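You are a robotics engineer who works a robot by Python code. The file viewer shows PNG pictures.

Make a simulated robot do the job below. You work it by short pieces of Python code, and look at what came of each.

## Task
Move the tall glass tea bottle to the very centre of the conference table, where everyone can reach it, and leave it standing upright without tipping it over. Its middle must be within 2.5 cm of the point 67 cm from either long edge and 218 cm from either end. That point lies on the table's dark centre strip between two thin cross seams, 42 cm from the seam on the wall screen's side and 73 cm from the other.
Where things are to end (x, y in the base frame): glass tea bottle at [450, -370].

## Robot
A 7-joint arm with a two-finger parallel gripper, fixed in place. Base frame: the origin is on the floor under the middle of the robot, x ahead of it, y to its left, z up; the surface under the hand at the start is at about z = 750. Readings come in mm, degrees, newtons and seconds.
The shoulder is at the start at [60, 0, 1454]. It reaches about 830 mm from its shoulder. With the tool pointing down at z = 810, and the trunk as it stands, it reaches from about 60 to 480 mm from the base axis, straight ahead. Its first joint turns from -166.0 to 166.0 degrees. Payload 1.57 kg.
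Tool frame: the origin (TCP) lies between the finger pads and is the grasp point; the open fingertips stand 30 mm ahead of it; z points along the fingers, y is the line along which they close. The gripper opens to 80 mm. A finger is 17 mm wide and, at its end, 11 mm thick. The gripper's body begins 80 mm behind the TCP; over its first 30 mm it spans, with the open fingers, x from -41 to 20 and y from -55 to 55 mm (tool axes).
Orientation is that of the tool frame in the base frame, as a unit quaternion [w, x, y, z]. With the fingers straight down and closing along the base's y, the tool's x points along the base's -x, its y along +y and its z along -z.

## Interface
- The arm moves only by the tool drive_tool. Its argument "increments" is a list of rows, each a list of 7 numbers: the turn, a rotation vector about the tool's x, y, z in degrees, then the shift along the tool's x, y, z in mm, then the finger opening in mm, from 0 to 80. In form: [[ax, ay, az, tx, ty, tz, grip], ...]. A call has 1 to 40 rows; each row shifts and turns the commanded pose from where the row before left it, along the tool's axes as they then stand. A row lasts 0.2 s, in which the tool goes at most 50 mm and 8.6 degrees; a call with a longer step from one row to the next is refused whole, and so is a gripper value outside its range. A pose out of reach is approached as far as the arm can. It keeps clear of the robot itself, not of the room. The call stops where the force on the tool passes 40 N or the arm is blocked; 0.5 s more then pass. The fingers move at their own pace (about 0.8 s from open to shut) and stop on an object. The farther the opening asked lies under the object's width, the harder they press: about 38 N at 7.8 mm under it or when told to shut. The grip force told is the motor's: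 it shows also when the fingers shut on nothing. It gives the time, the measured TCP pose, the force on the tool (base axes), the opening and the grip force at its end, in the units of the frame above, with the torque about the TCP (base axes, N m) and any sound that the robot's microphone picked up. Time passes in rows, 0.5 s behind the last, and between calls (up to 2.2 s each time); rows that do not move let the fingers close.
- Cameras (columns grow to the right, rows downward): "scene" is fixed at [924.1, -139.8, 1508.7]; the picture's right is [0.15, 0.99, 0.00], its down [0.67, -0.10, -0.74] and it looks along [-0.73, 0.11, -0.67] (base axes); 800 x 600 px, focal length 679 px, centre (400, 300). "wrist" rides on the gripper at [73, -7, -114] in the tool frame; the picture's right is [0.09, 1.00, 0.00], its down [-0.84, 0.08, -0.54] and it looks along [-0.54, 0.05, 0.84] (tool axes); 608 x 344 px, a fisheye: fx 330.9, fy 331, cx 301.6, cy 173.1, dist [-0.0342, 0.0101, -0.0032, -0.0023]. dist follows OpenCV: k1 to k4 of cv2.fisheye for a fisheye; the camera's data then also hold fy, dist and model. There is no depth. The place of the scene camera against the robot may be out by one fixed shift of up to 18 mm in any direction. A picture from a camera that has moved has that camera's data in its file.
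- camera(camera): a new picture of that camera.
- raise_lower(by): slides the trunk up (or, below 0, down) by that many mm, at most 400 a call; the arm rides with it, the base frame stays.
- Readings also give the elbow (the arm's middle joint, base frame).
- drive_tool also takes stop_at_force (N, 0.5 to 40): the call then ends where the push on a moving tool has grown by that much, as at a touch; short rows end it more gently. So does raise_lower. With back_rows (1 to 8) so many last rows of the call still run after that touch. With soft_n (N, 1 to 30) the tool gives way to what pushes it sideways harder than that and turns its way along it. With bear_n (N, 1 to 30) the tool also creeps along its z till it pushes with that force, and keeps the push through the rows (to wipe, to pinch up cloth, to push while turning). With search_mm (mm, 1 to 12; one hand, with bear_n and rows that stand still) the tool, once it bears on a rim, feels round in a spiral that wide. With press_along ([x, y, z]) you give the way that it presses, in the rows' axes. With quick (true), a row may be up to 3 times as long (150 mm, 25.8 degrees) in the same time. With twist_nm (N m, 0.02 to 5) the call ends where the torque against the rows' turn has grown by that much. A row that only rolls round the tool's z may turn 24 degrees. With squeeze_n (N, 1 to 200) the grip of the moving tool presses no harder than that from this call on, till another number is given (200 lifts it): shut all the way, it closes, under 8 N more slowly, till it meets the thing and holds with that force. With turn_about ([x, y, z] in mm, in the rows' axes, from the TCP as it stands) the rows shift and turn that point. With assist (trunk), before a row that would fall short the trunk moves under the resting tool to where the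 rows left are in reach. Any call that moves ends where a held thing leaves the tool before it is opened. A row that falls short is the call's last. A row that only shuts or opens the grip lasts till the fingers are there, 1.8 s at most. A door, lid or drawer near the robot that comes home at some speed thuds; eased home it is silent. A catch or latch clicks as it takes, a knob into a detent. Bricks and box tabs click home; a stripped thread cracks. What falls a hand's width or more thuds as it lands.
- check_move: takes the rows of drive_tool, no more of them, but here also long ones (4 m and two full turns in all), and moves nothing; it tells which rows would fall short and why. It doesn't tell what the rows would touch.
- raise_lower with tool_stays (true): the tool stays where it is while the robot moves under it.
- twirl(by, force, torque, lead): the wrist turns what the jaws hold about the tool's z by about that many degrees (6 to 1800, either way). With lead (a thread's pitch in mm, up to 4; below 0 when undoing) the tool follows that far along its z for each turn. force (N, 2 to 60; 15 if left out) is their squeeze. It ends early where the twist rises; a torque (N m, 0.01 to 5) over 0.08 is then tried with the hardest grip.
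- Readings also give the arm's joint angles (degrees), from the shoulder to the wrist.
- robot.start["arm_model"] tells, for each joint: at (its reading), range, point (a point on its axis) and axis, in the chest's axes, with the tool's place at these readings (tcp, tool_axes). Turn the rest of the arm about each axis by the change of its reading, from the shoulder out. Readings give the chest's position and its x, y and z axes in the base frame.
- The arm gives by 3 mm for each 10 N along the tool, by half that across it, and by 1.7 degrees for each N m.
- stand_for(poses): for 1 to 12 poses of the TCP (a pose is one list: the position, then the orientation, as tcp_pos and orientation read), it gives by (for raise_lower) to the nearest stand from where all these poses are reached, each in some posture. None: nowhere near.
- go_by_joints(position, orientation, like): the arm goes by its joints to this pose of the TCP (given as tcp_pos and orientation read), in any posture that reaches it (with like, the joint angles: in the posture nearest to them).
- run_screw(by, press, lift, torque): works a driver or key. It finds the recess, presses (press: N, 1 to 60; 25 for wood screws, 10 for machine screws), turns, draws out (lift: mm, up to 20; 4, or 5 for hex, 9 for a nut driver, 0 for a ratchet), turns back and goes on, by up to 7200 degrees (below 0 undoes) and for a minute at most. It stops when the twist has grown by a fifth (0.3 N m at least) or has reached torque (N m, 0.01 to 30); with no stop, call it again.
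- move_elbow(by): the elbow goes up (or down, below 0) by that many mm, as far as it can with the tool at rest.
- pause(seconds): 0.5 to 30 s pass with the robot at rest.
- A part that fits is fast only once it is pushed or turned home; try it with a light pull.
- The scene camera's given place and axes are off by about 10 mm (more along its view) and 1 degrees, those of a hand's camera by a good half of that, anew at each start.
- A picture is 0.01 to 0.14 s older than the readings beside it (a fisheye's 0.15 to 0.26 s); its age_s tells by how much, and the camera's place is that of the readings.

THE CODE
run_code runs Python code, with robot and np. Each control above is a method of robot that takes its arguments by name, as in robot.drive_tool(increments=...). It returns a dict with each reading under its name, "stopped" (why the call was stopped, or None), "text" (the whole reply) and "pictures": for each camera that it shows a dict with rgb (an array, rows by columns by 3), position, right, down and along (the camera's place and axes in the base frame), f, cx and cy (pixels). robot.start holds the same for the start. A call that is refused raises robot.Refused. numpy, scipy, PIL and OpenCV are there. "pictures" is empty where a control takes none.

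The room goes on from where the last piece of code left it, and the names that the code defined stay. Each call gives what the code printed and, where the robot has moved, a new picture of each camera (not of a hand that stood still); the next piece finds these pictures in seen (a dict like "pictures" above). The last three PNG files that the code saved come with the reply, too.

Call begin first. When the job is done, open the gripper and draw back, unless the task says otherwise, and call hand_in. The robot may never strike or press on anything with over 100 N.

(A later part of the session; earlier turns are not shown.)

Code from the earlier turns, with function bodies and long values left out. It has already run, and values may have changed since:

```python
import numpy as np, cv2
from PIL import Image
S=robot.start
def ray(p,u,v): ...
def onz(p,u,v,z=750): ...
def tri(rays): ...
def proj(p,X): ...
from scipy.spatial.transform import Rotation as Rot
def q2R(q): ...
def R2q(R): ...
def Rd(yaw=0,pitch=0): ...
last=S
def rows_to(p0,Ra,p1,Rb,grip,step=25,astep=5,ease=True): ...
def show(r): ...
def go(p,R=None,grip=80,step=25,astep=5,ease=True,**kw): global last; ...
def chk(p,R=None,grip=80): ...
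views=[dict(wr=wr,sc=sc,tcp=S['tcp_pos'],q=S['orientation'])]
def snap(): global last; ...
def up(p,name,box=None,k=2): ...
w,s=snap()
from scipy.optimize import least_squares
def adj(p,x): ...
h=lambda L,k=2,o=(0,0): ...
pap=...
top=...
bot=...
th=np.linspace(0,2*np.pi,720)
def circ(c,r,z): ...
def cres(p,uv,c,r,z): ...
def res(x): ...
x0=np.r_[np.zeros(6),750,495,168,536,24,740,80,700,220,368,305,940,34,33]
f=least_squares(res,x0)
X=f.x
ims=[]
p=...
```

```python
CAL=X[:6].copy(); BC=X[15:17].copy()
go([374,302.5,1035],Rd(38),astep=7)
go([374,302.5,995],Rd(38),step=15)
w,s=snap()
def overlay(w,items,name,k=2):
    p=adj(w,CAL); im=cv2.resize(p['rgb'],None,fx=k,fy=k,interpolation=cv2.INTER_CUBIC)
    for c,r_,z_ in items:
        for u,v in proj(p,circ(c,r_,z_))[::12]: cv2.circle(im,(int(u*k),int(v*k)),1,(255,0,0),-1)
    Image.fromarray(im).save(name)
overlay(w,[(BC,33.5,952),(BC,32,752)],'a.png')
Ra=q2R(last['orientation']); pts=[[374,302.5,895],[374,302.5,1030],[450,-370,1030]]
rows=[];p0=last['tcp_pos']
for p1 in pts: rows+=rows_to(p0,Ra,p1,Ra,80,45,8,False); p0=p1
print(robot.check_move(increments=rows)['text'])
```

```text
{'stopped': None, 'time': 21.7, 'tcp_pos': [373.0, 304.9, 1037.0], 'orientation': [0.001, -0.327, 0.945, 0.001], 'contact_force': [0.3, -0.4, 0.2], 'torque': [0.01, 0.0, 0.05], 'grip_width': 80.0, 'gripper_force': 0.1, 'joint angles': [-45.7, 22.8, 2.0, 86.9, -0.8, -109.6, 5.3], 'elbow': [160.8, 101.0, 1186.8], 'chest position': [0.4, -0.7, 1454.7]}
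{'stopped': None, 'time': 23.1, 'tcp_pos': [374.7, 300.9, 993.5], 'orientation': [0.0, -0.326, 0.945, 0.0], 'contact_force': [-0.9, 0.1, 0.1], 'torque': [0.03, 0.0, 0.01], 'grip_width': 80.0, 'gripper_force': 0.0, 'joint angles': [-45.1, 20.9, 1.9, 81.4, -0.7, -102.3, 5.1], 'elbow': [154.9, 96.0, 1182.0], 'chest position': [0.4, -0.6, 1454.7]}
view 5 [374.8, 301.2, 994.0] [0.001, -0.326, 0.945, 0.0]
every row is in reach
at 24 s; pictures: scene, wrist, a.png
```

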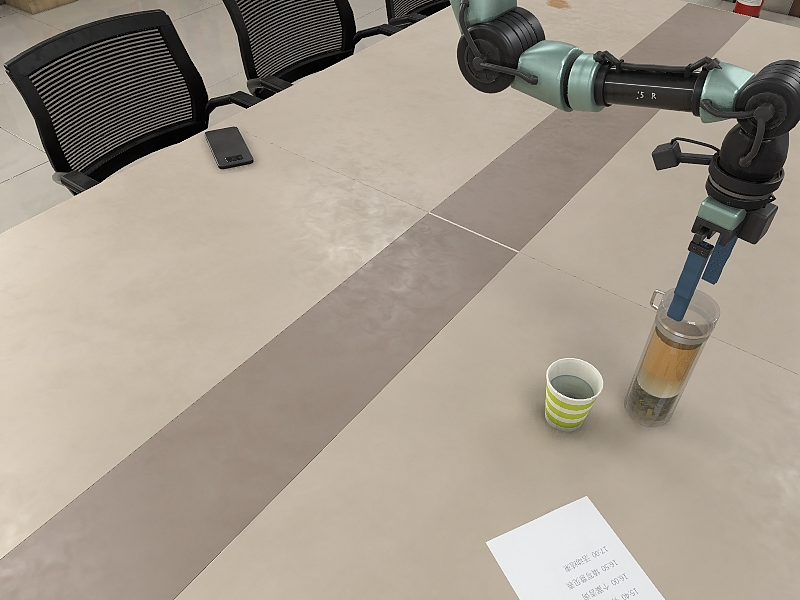

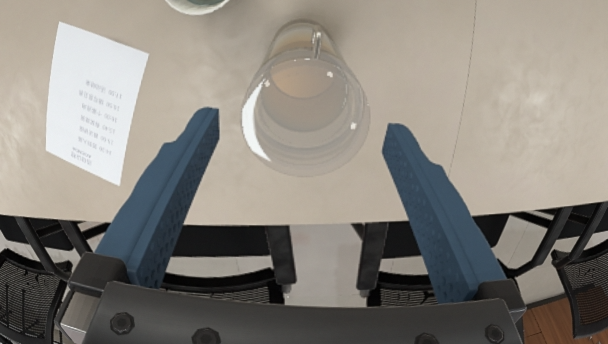

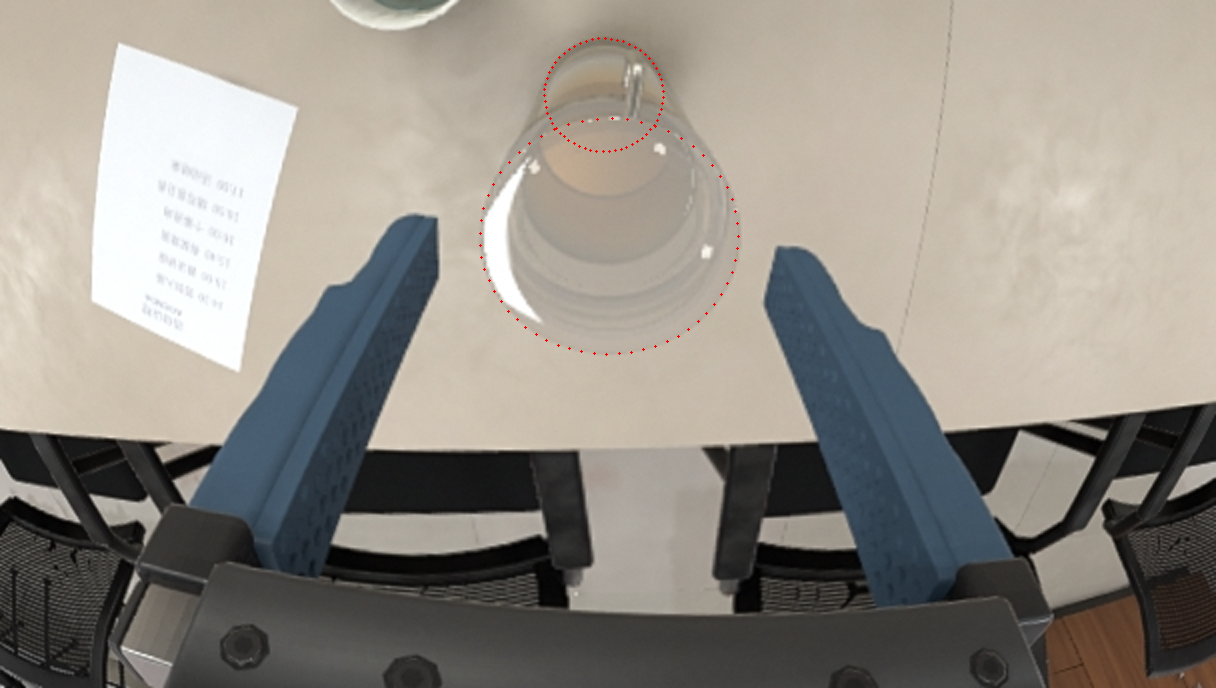

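```python
go([374,302.5,955],Rd(38),step=5,ease=False,stop_at_force=4)
if not last['stopped']:
    go([374,302.5,895],Rd(38),step=5,ease=False,stop_at_force=4)
w,s=snap()
overlay(w,[(BC,33.5,952),(BC,32,752)],'a.png'); up(s,'b.png',(580,220,800,450),4)
```

```text
{'stopped': None, 'time': 25.7, 'tcp_pos': [373.0, 301.8, 953.9], 'orientation': [0.0, -0.322, 0.947, 0.0], 'contact_force': [0.4, -0.9, 0.3], 'torque': [0.0, -0.02, -0.04], 'grip_width': 80.0, 'gripper_force': 0.1, 'joint angles': [-45.2, 20.5, 1.7, 74.4, -0.6, -95.0, 6.0], 'elbow': [158.1, 94.6, 1183.8], 'chest position': [0.4, -0.7, 1454.7]}
{'stopped': None, 'time': 28.5, 'tcp_pos': [373.6, 301.5, 895.2], 'orientation': [0.0, -0.325, 0.946, -0.001], 'contact_force': [0.0, -0.3, 0.2], 'torque': [-0.01, -0.02, -0.01], 'grip_width': 80.0, 'gripper_force': 0.0, 'joint angles': [-47.1, 22.4, 5.2, 60.4, -2.0, -82.8, 4.5], 'elbow': [159.9, 102.3, 1188.0], 'chest position': [0.4, -0.7, 1455.1]}
view 6 [373.6, 301.7, 895.5] [0.0, -0.325, 0.946, 0.0]
at 29 s; pictures: scene, wrist, a.png, b.png
```

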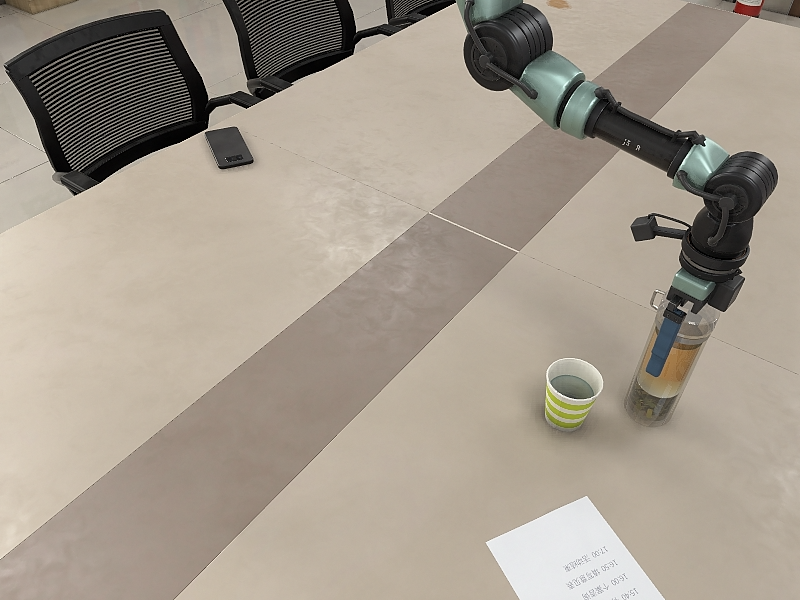

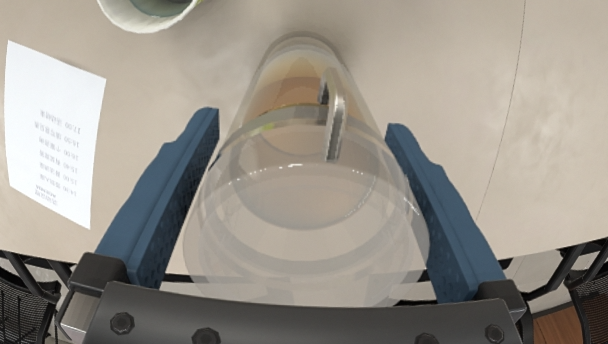

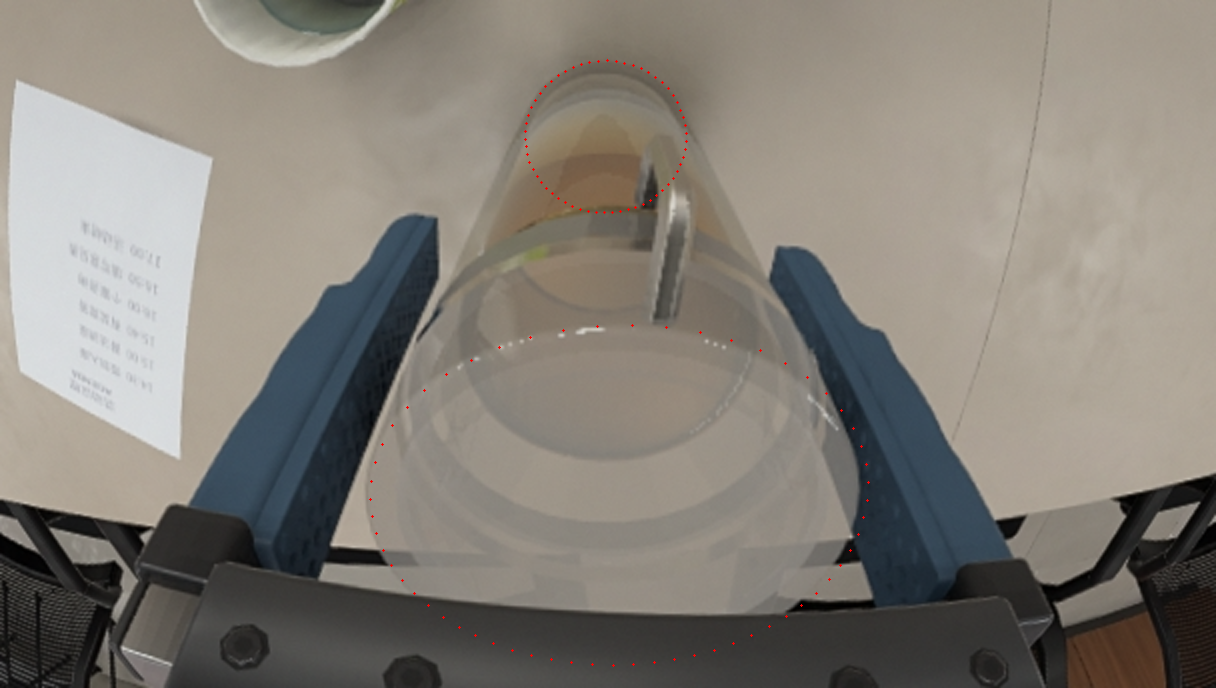

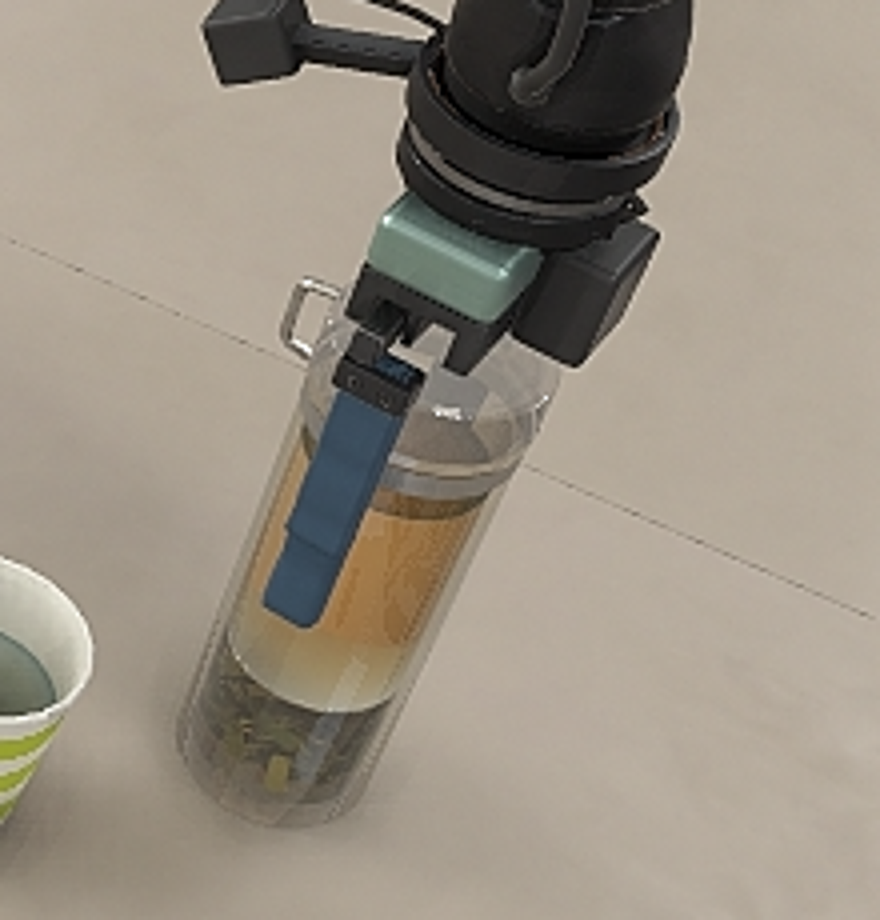

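```python
last=robot.drive_tool(increments=[[0,0,0,0,0,0,g] for g in (76,72,69,66,63)],squeeze_n=32); show(last)
last=robot.drive_tool(increments=[[0,0,0,0,0,0,0]]*4,squeeze_n=32); show(last)
GP=np.array(last['tcp_pos'])
if 60<last['grip_width']<72:
    last=robot.drive_tool(increments=[[0,0,0,0,0,-d,0] for d in (1,2,3,3,3,2,1)]); show(last)
w,s=snap(); show(last); up(w,'a.png'); up(s,'b.png',(580,220,800,450),4)
```

```text
{'stopped': None, 'time': 30.3, 'tcp_pos': [373.6, 301.7, 895.5], 'orientation': [0.0, -0.325, 0.946, -0.001], 'contact_force': [-1.9, 0.9, 0.0], 'torque': [0.01, 0.06, 0.01], 'grip_width': 66.7, 'gripper_force': 16.9, 'joint angles': [-47.1, 22.5, 5.2, 60.3, -2.0, -82.8, 4.5], 'elbow': [158.6, 102.6, 1190.7], 'chest position': [0.1, -0.7, 1455.2]}
{'stopped': None, 'time': 31.3, 'tcp_pos': [373.4, 301.8, 895.5], 'orientation': [0.0, -0.325, 0.946, 0.0], 'contact_force': [-0.3, 0.4, -0.1], 'torque': [-0.04, -0.02, -0.02], 'grip_width': 66.4, 'gripper_force': 29.9, 'joint angles': [-47.1, 22.4, 5.2, 60.5, -2.0, -82.8, 4.5], 'elbow': [162.0, 104.1, 1185.0], 'chest position': [0.3, -0.6, 1455.1]}
{'stopped': None, 'time': 33.0, 'tcp_pos': [374.2, 303.1, 910.6], 'orientation': [0.0, -0.325, 0.946, -0.001], 'contact_force': [0.1, 0.3, -6.8], 'torque': [0.0, 0.03, 0.03], 'grip_width': 66.4, 'gripper_force': 29.6, 'joint angles': [-47.3, 21.8, 5.0, 64.3, -1.8, -86.1, 4.6], 'elbow': [156.6, 98.2, 1189.6], 'chest position': [0.9, -0.2, 1455.1]}
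view 7 [374.0, 302.9, 910.3] [0.0, -0.325, 0.946, -0.001]
{'stopped': None, 'time': 33.6, 'tcp_pos': [374.0, 302.9, 910.3], 'orientation': [0.0, -0.325, 0.946, -0.001], 'contact_force': [-0.3, -0.8, -7.0], 'torque': [0.0, -0.01, -0.02], 'grip_width': 66.4, 'gripper_force': 29.4, 'joint angles': [-47.3, 21.8, 5.0, 64.2, -1.8, -86.0, 4.6], 'elbow': [158.6, 98.7, 1186.3], 'chest position': [0.9, -0.3, 1455.1]}
at 34 s; pictures: scene, wrist, a.png, b.png
```

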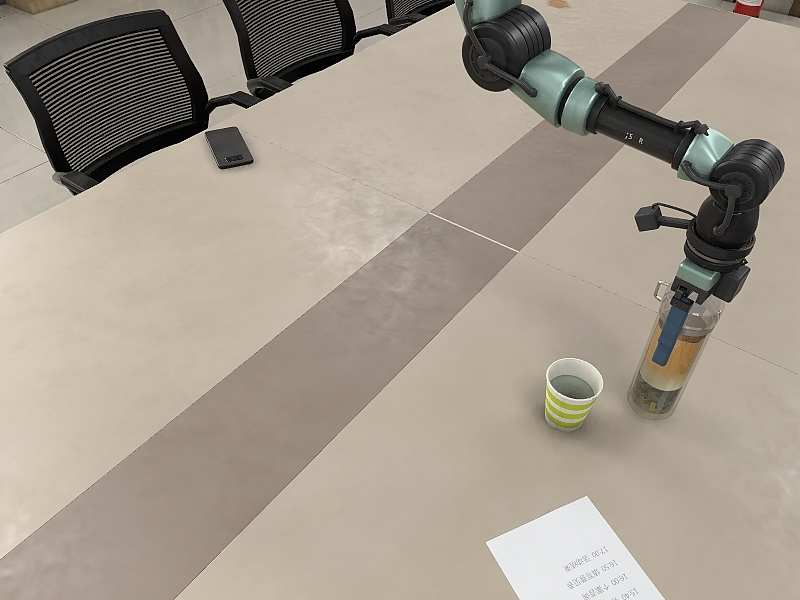

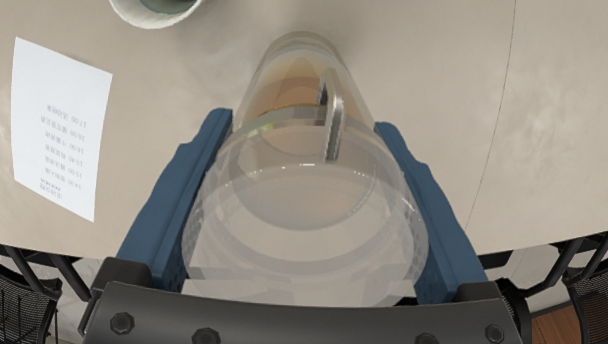

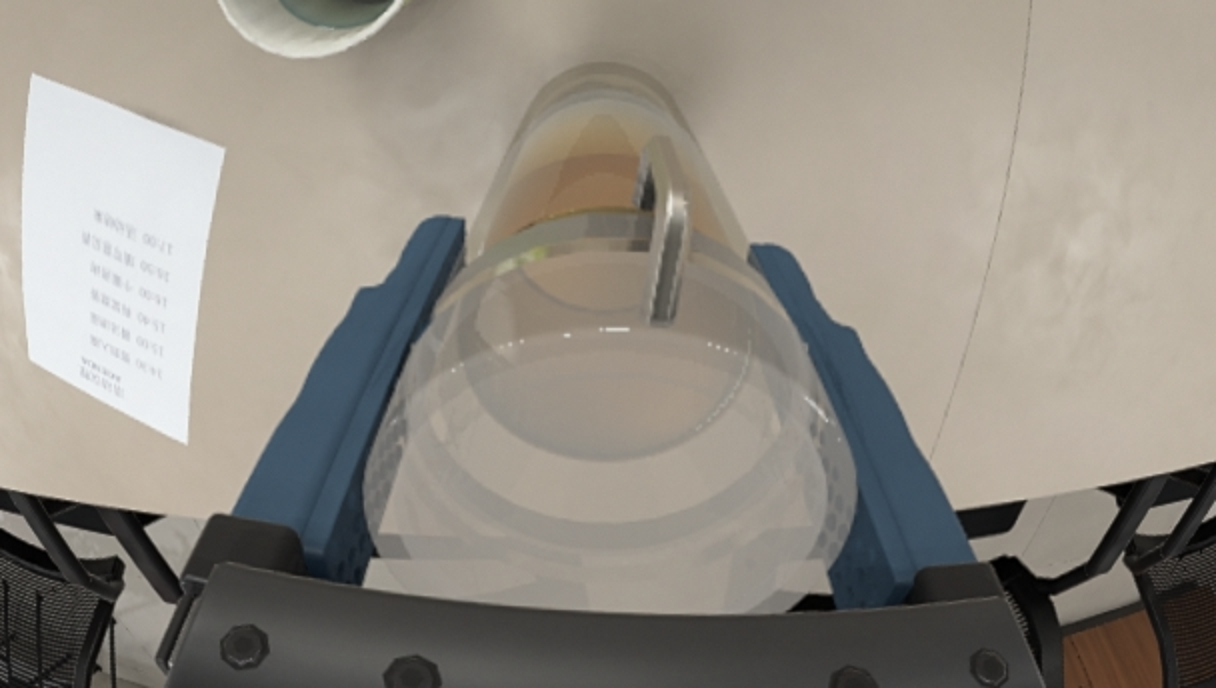

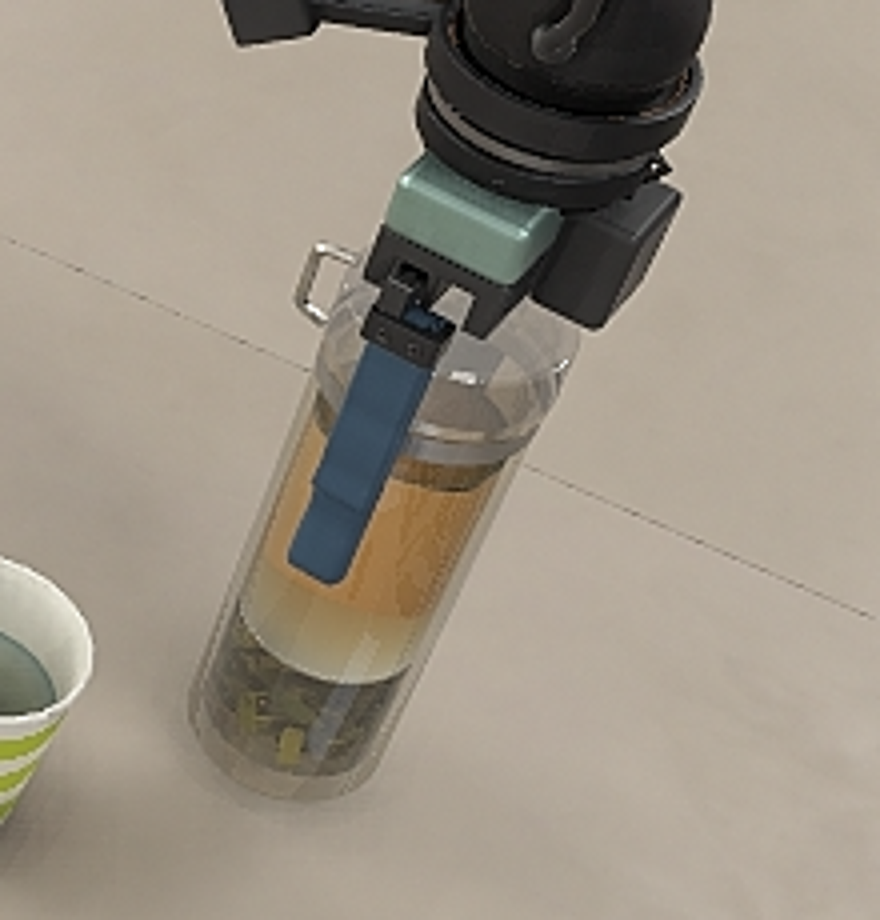

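```python
print('cup rim',tri([ray(adj(views[0]['wr'],CAL),299,3),ray(adj(views[1]['wr'],CAL),186.5,91)]))
go([374,303,1030],Rd(38),grip=0,step=15)
w,s=snap(); show(last)
chk([450,-370,1030],Rd(38),0)
```

```text
cup rim (array([367.84, 182.47, 831.66]), [np.float64(1.5670294020083402), np.float64(1.5670294020083035)])
{'stopped': None, 'time': 36.4, 'tcp_pos': [375.7, 304.3, 1029.3], 'orientation': [0.0, -0.325, 0.946, -0.001], 'contact_force': [-0.5, -0.7, -6.2], 'torque': [0.0, 0.04, 0.0], 'grip_width': 66.4, 'gripper_force': 29.5, 'joint angles': [-47.0, 22.7, 4.1, 85.8, -1.6, -108.5, 4.6], 'elbow': [159.8, 104.2, 1191.5], 'chest position': [0.9, -0.2, 1455.1]}
view 8 [376.0, 304.0, 1029.4] [0.0, -0.325, 0.946, -0.001]
{'stopped': None, 'time': 37.0, 'tcp_pos': [376.0, 304.0, 1029.4], 'orientation': [0.0, -0.325, 0.946, -0.001], 'contact_force': [-0.1, -1.1, -7.1], 'torque': [0.0, 0.0, -0.02], 'grip_width': 66.4, 'gripper_force': 29.2, 'joint angles': [-47.0, 22.7, 4.1, 85.8, -1.6, -108.5, 4.6], 'elbow': [159.5, 101.8, 1188.8], 'chest position': [0.9, -0.3, 1455.1]}
[450, -370, 1030] every row is in reach
at 37 s; pictures: scene, wrist
```

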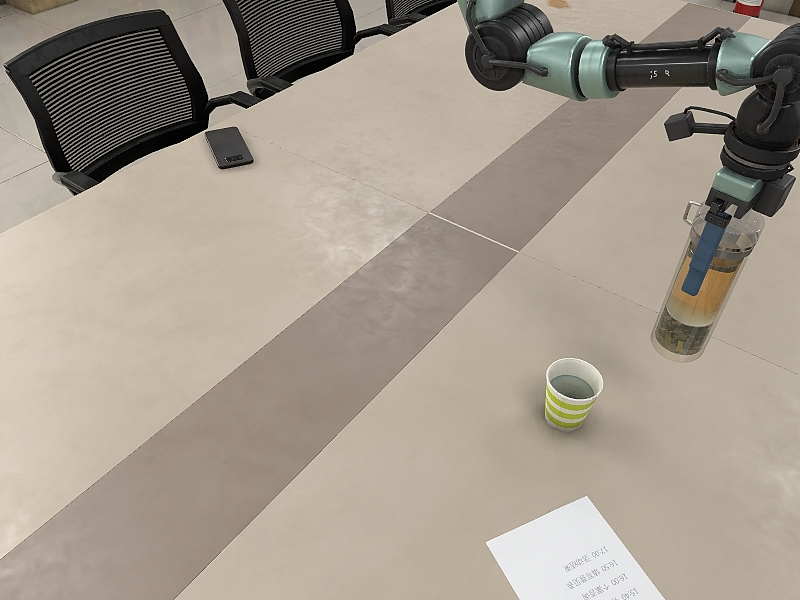

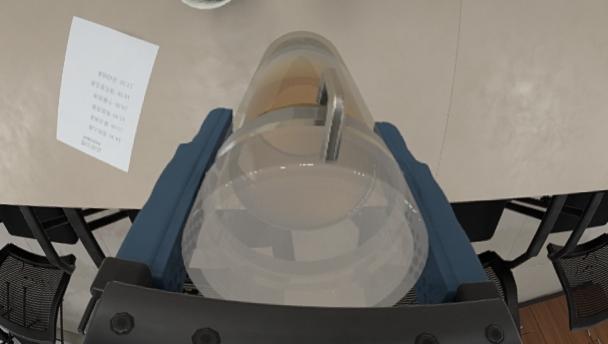

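```python
go([480,20,1030],Rd(38),grip=0,step=22)
if not last['stopped']:
    w,s=snap()
    go([450,-370,1030],Rd(38),grip=0,step=22)
w,s=snap(); show(last); up(w,'a.png')
```

```text
{'stopped': None, 'time': 41.7, 'tcp_pos': [480.4, 21.3, 1031.4], 'orientation': [-0.002, -0.33, 0.944, 0.0], 'contact_force': [0.2, 0.2, -7.5], 'torque': [0.0, 0.01, 0.04], 'grip_width': 66.4, 'gripper_force': 29.8, 'joint angles': [-14.0, 19.9, 14.2, 90.7, -5.1, -110.2, -39.6], 'elbow': [189.2, 25.9, 1182.0], 'chest position': [0.9, -0.6, 1453.4]}
view 9 [480.4, 21.6, 1031.5] [-0.002, -0.33, 0.944, 0.0]
{'stopped': None, 'time': 48.0, 'tcp_pos': [449.3, -372.6, 1027.9], 'orientation': [-0.001, -0.327, 0.945, 0.002], 'contact_force': [-0.1, 0.4, -5.7], 'torque': [0.03, -0.02, -0.01], 'grip_width': 66.4, 'gripper_force': 30.1, 'joint angles': [34.8, 47.6, 21.4, 46.4, -15.8, -92.0, -88.3], 'elbow': [252.6, -146.9, 1273.3], 'chest position': [0.9, -1.0, 1453.9]}
view 10 [449.4, -372.8, 1028.1] [-0.001, -0.327, 0.945, 0.002]
{'stopped': None, 'time': 48.6, 'tcp_pos': [449.4, -372.8, 1028.1], 'orientation': [-0.001, -0.327, 0.945, 0.002], 'contact_force': [-0.4, 0.3, -7.2], 'torque': [0.01, -0.01, 0.01], 'grip_width': 66.4, 'gripper_force': 29.9, 'joint angles': [34.8, 47.6, 21.4, 46.3, -15.8, -92.0, -88.3], 'elbow': [252.6, -146.9, 1273.3], 'chest position': [0.9, -1.1, 1453.9]}
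at 49 s; pictures: scene, wrist, a.png
```

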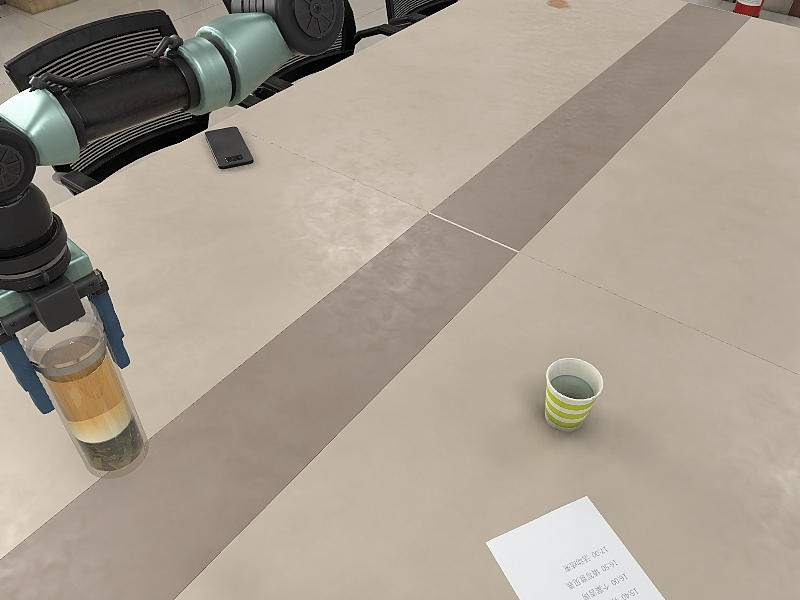

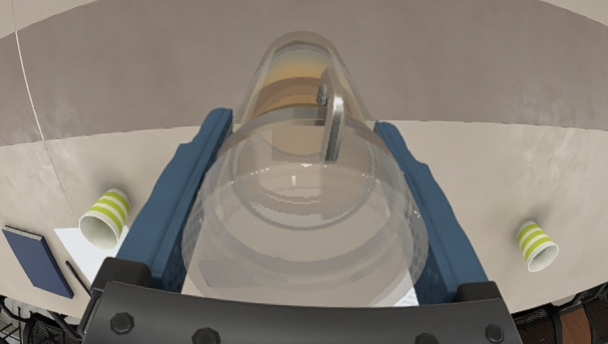

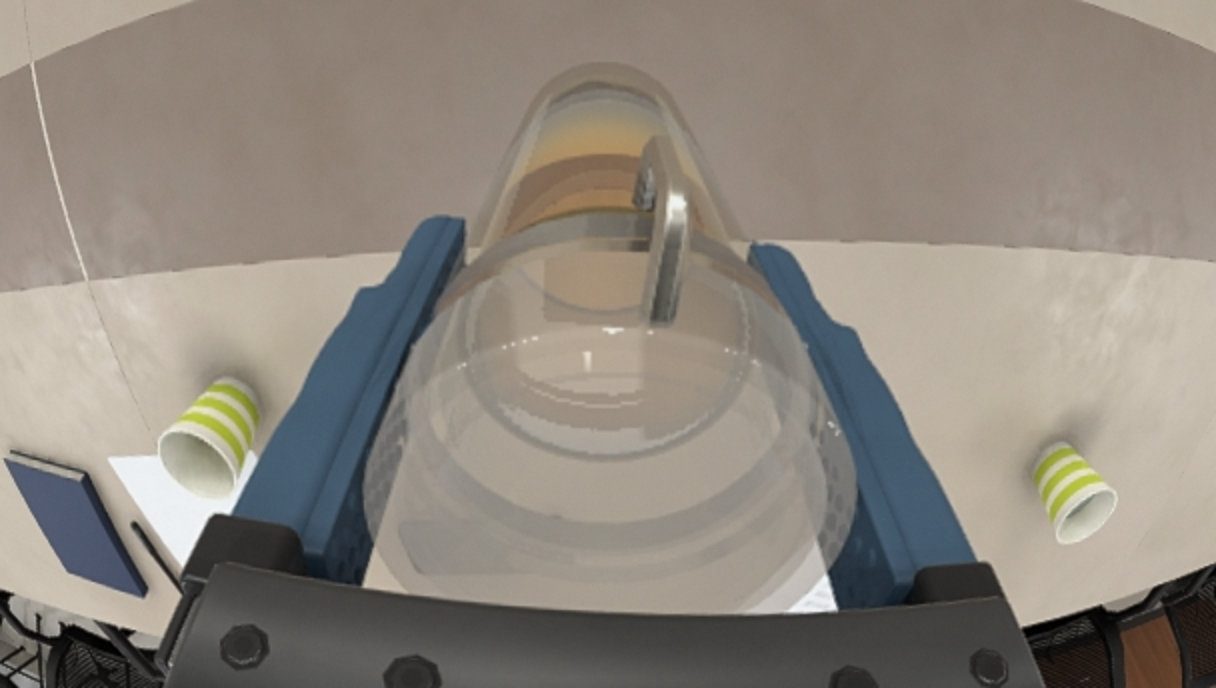

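```python
p=adj(w,CAL)
a=onz(p,15.5,31,751);b=onz(p,43.5,140,751); m1=(a+b)/2
p3=adj(views[3]['wr'],CAL); c=onz(p3,542,68.5,751); d=onz(p3,606,18,751); m2=(c+d)/2
print(a,b,c,d,np.linalg.norm(a-b),np.linalg.norm(c-d),np.linalg.norm(m1-m2))
u=(m2-m1)/np.linalg.norm(m2-m1); print('centre from seams',m1+u*420,m2-u*730)
last=robot.raise_lower(by=-110); show(last)
go([450,-370,915],Rd(38),grip=0,step=4,ease=False)
w,s=snap(); show(last); up(s,'b.png',(0,320,260,600),3)
```

```text
[ 692.6  -746.86  751.  ] [ 829.5  -609.52  751.  ] [  3.9  220.65 751.  ] [-133.97   86.15  751.  ] 193.9221201804122 192.61322993849535 1172.1560342013865
centre from seams [ 465.05 -380.22  751.  ] [ 449.44 -364.5   751.  ]
{'stopped': None, 'time': 50.4, 'tcp_pos': [449.5, -373.4, 918.3], 'orientation': [-0.001, -0.327, 0.945, 0.002], 'contact_force': [-0.5, -0.1, -8.0], 'torque': [-0.04, 0.03, 0.02], 'grip_width': 66.4, 'gripper_force': 29.8, 'joint angles': [34.4, 48.0, 22.8, 45.8, -16.9, -91.5, -88.6], 'elbow': [254.2, -143.7, 1165.1], 'chest position': [-0.4, -0.5, 1345.7]}
{'stopped': None, 'time': 51.2, 'tcp_pos': [450.4, -370.4, 914.2], 'orientation': [0.002, -0.323, 0.947, 0.0], 'contact_force': [-0.2, 0.8, -6.3], 'torque': [-0.01, 0.01, -0.03], 'grip_width': 66.4, 'gripper_force': 29.9, 'joint angles': [34.0, 47.0, 23.1, 46.8, -16.5, -91.2, -88.2], 'elbow': [253.6, -141.6, 1161.1], 'chest position': [-0.2, -0.6, 1345.8]}
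view 11 [450.4, -370.5, 914.4] [0.002, -0.323, 0.947, 0.0]
{'stopped': None, 'time': 51.8, 'tcp_pos': [450.4, -370.5, 914.4], 'orientation': [0.002, -0.323, 0.947, 0.0], 'contact_force': [0.4, -0.2, -6.6], 'torque': [0.01, 0.02, 0.03], 'grip_width': 66.4, 'gripper_force': 29.3, 'joint angles': [34.0, 47.0, 23.1, 46.8, -16.5, -91.2, -88.2], 'elbow': [253.6, -141.6, 1161.1], 'chest position': [-0.3, -0.5, 1345.8]}
at 52 s; pictures: scene, wrist, b.png
```

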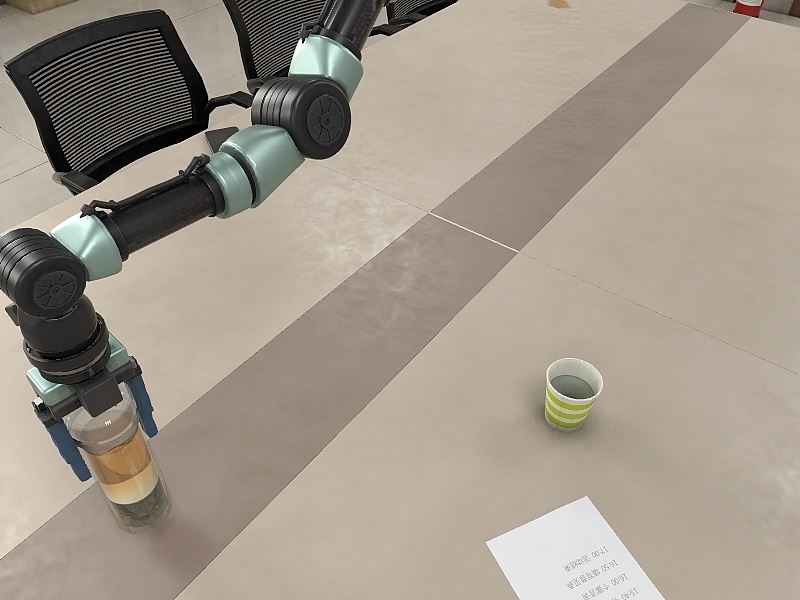

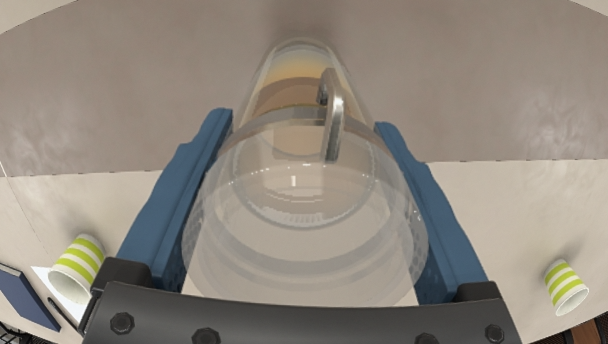

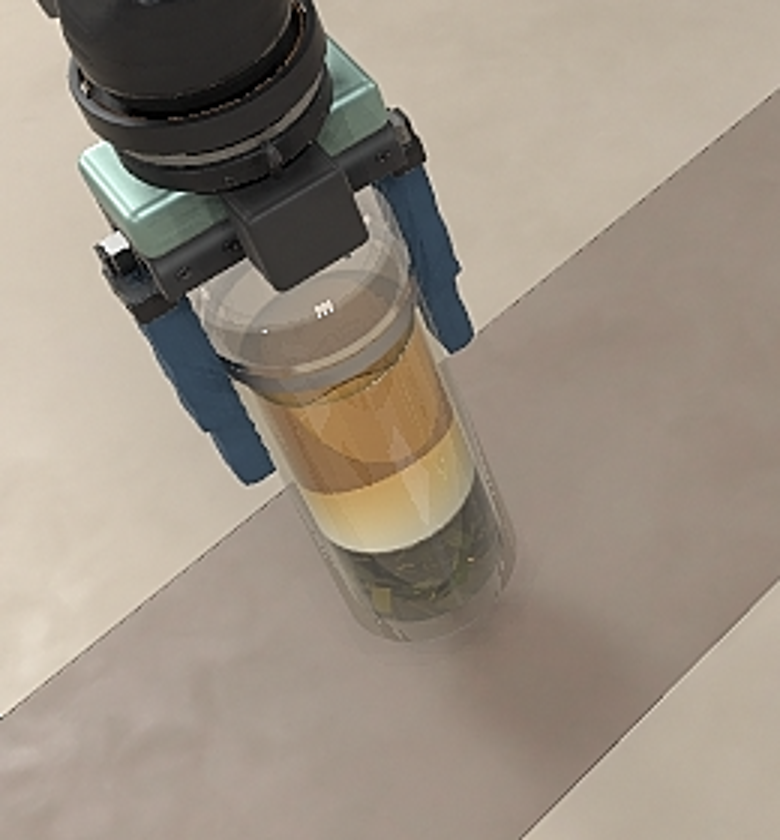

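```python
go([451,-370.5,902],Rd(38),grip=0,step=3,ease=False,stop_at_force=5)
if not last['stopped']:
    last=robot.drive_tool(increments=[[0,0,0,0,0,0.8,0]]*16,stop_at_force=5); show(last)
last=robot.pause(seconds=1); show(last); print(last['text'])
```

```text
{'stopped': None, 'time': 53.2, 'tcp_pos': [452.2, -368.2, 902.9], 'orientation': [0.001, -0.327, 0.945, 0.001], 'contact_force': [0.1, 0.1, -7.0], 'torque': [0.02, 0.01, -0.02], 'grip_width': 66.4, 'gripper_force': 30.2, 'joint angles': [34.5, 47.5, 22.9, 43.6, -16.5, -88.7, -88.1], 'elbow': [251.7, -147.2, 1162.2], 'chest position': [-0.3, -0.6, 1345.8]}
{'stopped': "stopped in row 12: the force on the tool changed by as much as was asked; the commanded pose now lies on the row's line, as far along as the tool got", 'time': 56.1, 'tcp_pos': [451.2, -368.8, 896.0], 'orientation': [0.002, -0.327, 0.945, -0.001], 'contact_force': [1.4, 0.0, -4.0], 'torque': [-0.04, 0.03, 0.03], 'grip_width': 66.4, 'gripper_force': 29.6, 'joint angles': [34.8, 47.8, 22.7, 41.6, -16.5, -87.1, -87.8], 'elbow': [251.1, -148.0, 1165.3], 'chest position': [-0.4, -0.4, 1345.7]}
{'stopped': None, 'time': 57.1, 'tcp_pos': [451.3, -368.9, 896.0], 'orientation': [0.001, -0.327, 0.945, -0.001], 'contact_force': [-0.5, -0.4, -5.0], 'torque': [-0.01, 0.02, 0.03], 'grip_width': 66.4, 'gripper_force': 29.4, 'joint angles': [34.8, 47.8, 22.7, 41.6, -16.5, -87.1, -87.8], 'elbow': [251.1, -148.0, 1165.3], 'chest position': [-0.4, -0.4, 1345.8]}
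time: 57.1
tcp_pos: [451.3, -368.9, 896.0]
orientation: [0.001, -0.327, 0.945, -0.001]
contact_force: [-0.5, -0.4, -5.0]
mean force: [0.26, -0.04, -4.98]
torque: [-0.01, 0.02, 0.03]
grip_width: 66.4
gripper_force: 29.4
joint angles: [34.8, 47.8, 22.7, 41.6, -16.5, -87.1, -87.8]
elbow: [251.1, -148.0, 1165.3]
trunk travel left (down, up): [-721.0, 269.0]
chest position: [-0.4, -0.4, 1345.8]
chest axes: [[1.0, 0.0, -0.0004], [0.0, 1.0, 0.0003], [0.0004, -0.0003, 1.0]]
at 57 s; pictures: scene, wrist
```

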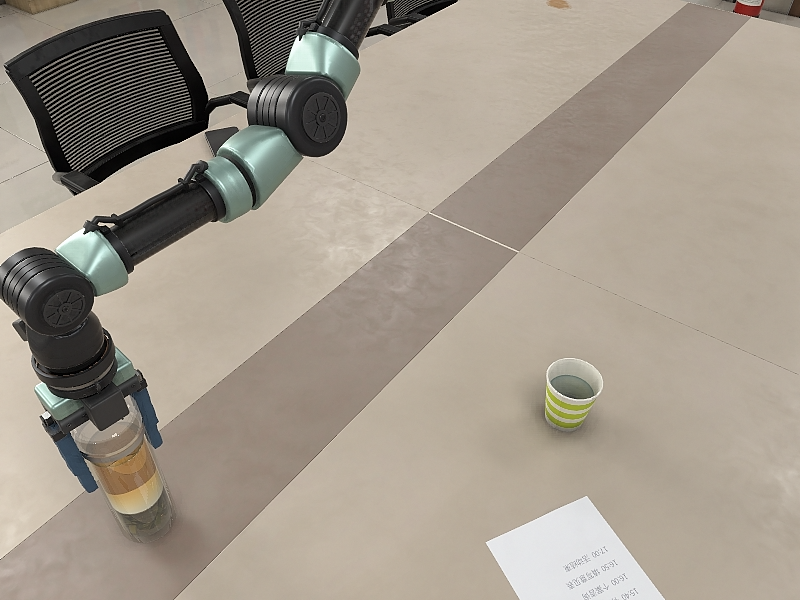

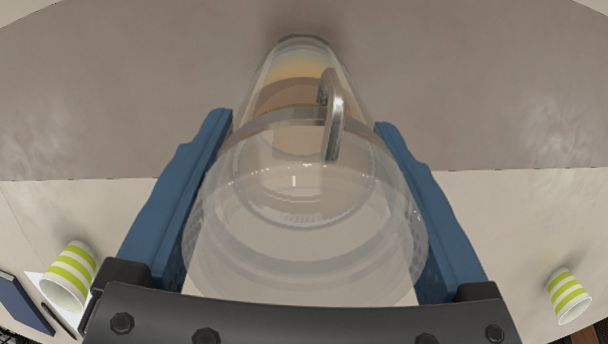

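```python
for i in range(5):
    last=robot.drive_tool(increments=[[0,0,0,0,0,0.6,0],[0,0,0,0,0,0,0]])
    last=robot.pause(seconds=0.6); mf=last.get('mean force',last['contact_force']); print(last['tcp_pos'],mf,last['torque'])
    if mf[2]>-1.0: break
if mf[2]>-1.5:
    last=robot.drive_tool(increments=[[0,0,0,0,0,0,g] for g in (64,68,72,76,80,80)]); show(last)
w,s=snap(); up(w,'a.png'); up(s,'b.png',(0,320,260,600),3)
```

```text
[451.9, -369.7, 895.6] [0.04, 0.93, -5.45] [0.07, 0.0, 0.03]
[452.0, -369.4, 895.6] [0.26, 0.73, -3.54] [-0.01, 0.05, -0.01]
[449.5, -370.1, 895.8] [1.07, 0.19, -2.23] [-0.05, -0.05, -0.02]
[449.9, -370.0, 895.7] [1.21, 0.57, -0.35] [-0.03, -0.01, 0.01]
{'stopped': None, 'time': 64.0, 'tcp_pos': [449.3, -369.8, 896.0], 'orientation': [0.001, -0.327, 0.945, -0.001], 'contact_force': [1.1, -1.2, 0.1], 'torque': [-0.01, 0.01, -0.02], 'grip_width': 79.5, 'gripper_force': 0.0, 'joint angles': [34.8, 47.5, 22.7, 42.1, -16.4, -87.2, -87.9], 'elbow': [247.7, -149.0, 1164.5], 'chest position': [-0.8, -0.1, 1345.8]}
view 12 [449.3, -369.8, 895.9] [0.001, -0.327, 0.945, -0.001]
at 65 s; pictures: scene, wrist, a.png, b.png
```

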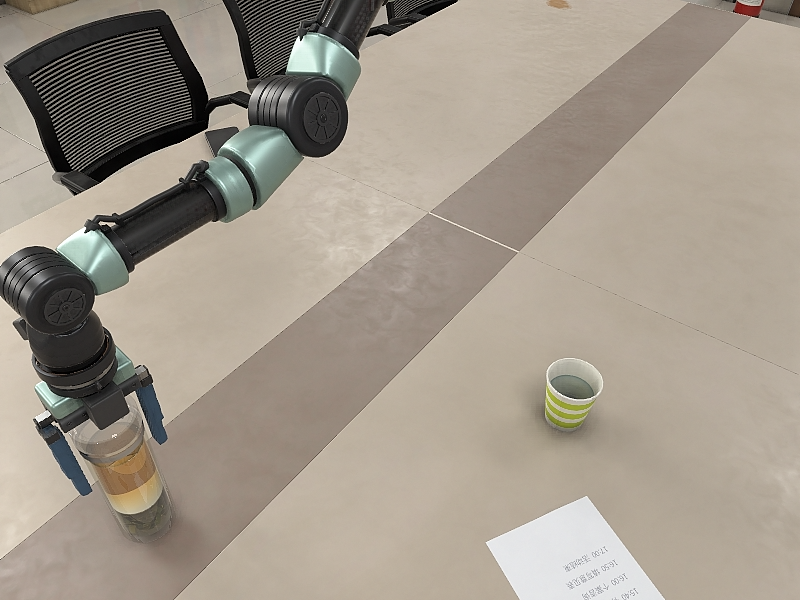

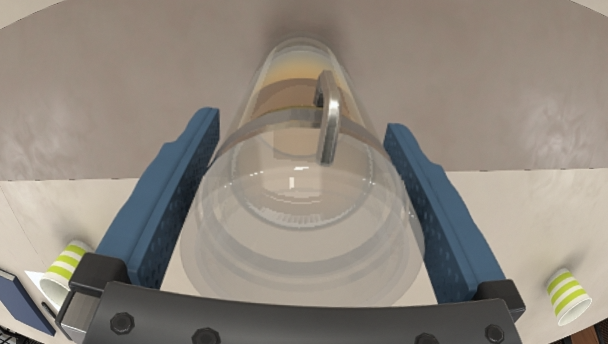

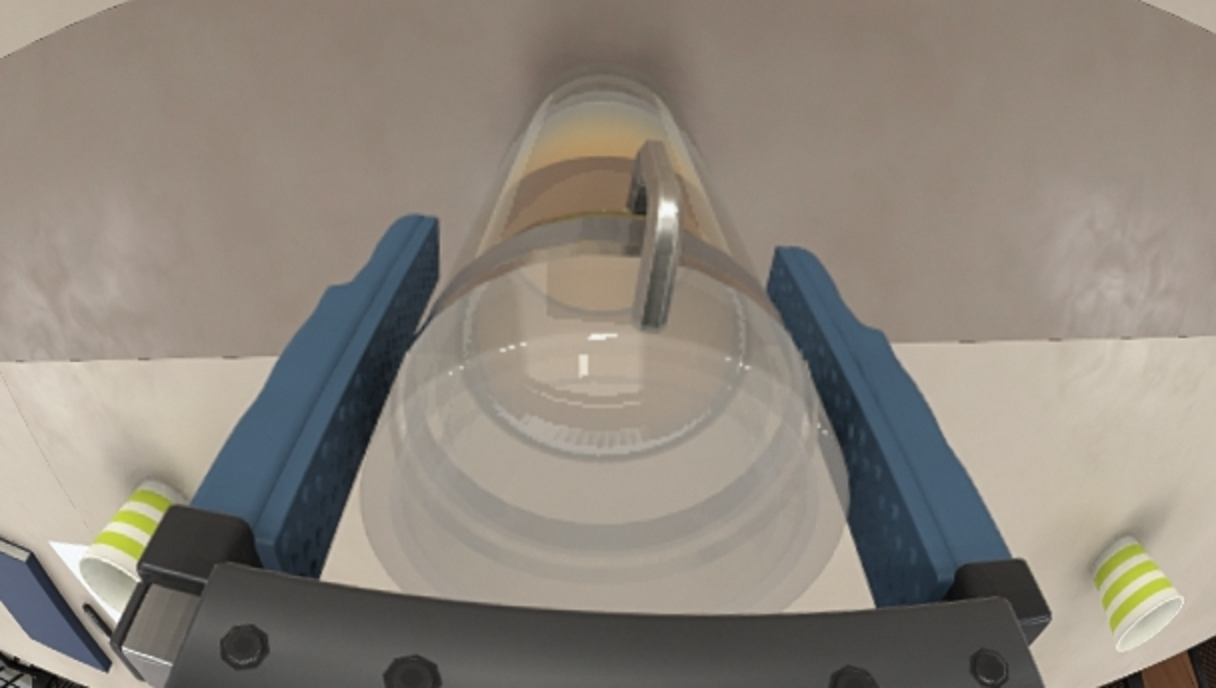

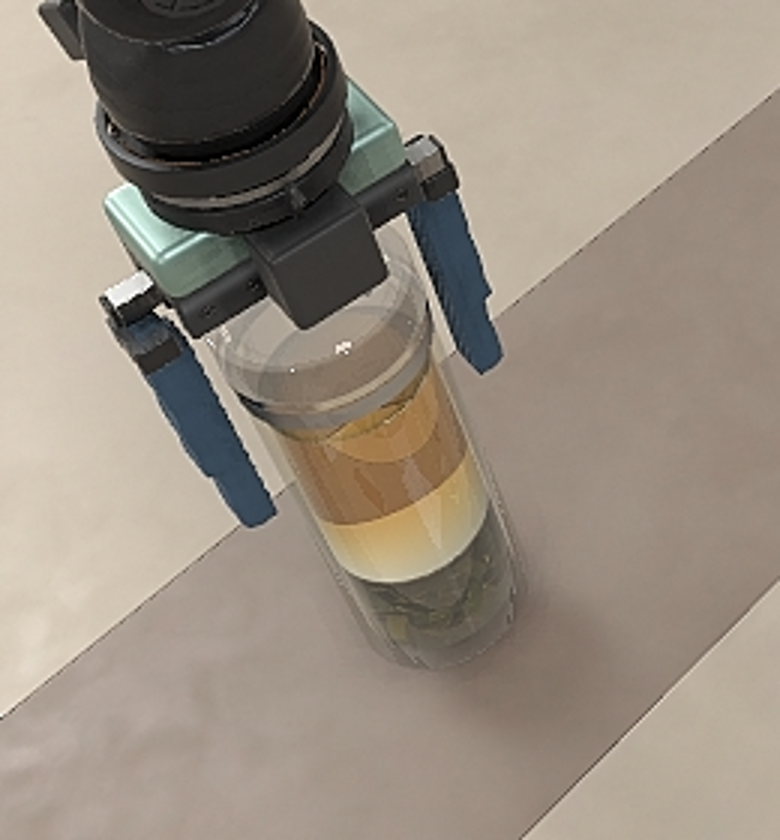

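```python
last=robot.raise_lower(by=140,stop_at_force=5); show(last)
if not last['stopped'] and last['tcp_pos'][2]>1010:
    w,s=snap(); overlay(w,[((450,-370),33.5,952),((450,-370),32,752)],'a.png')
    go([400,-330,1080],Rd(-40),astep=7)
    w,s=snap(); overlay(w,[((450,-370),33.5,952),((450,-370),32,752)],'b.png')
```

```text
{'stopped': None, 'time': 73.8, 'tcp_pos': [450.7, -369.7, 1035.4], 'orientation': [0.001, -0.327, 0.945, -0.001], 'contact_force': [-0.4, -0.1, 0.0], 'torque': [0.03, 0.0, 0.0], 'grip_width': 79.5, 'gripper_force': 0.0, 'joint angles': [34.7, 47.5, 22.6, 42.5, -16.3, -87.6, -87.9], 'elbow': [250.5, -145.4, 1299.4], 'chest position': [-1.5, 0.5, 1482.4]}
view 13 [450.8, -369.7, 1035.5] [0.001, -0.327, 0.945, -0.001]
{'stopped': None, 'time': 78.3, 'tcp_pos': [399.9, -329.0, 1079.8], 'orientation': [0.0, 0.341, 0.94, 0.002], 'contact_force': [-0.3, 0.0, -0.2], 'torque': [0.03, 0.0, 0.0], 'grip_width': 79.5, 'gripper_force': 0.1, 'joint angles': [20.0, 35.2, 37.9, 77.4, -21.5, -105.5, -18.4], 'elbow': [234.9, -82.5, 1250.7], 'chest position': [-1.4, 0.5, 1482.4]}
view 14 [399.9, -329.4, 1080.2] [-0.001, 0.341, 0.94, 0.001]
at 79 s; pictures: scene, wrist, a.png, b.png
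```

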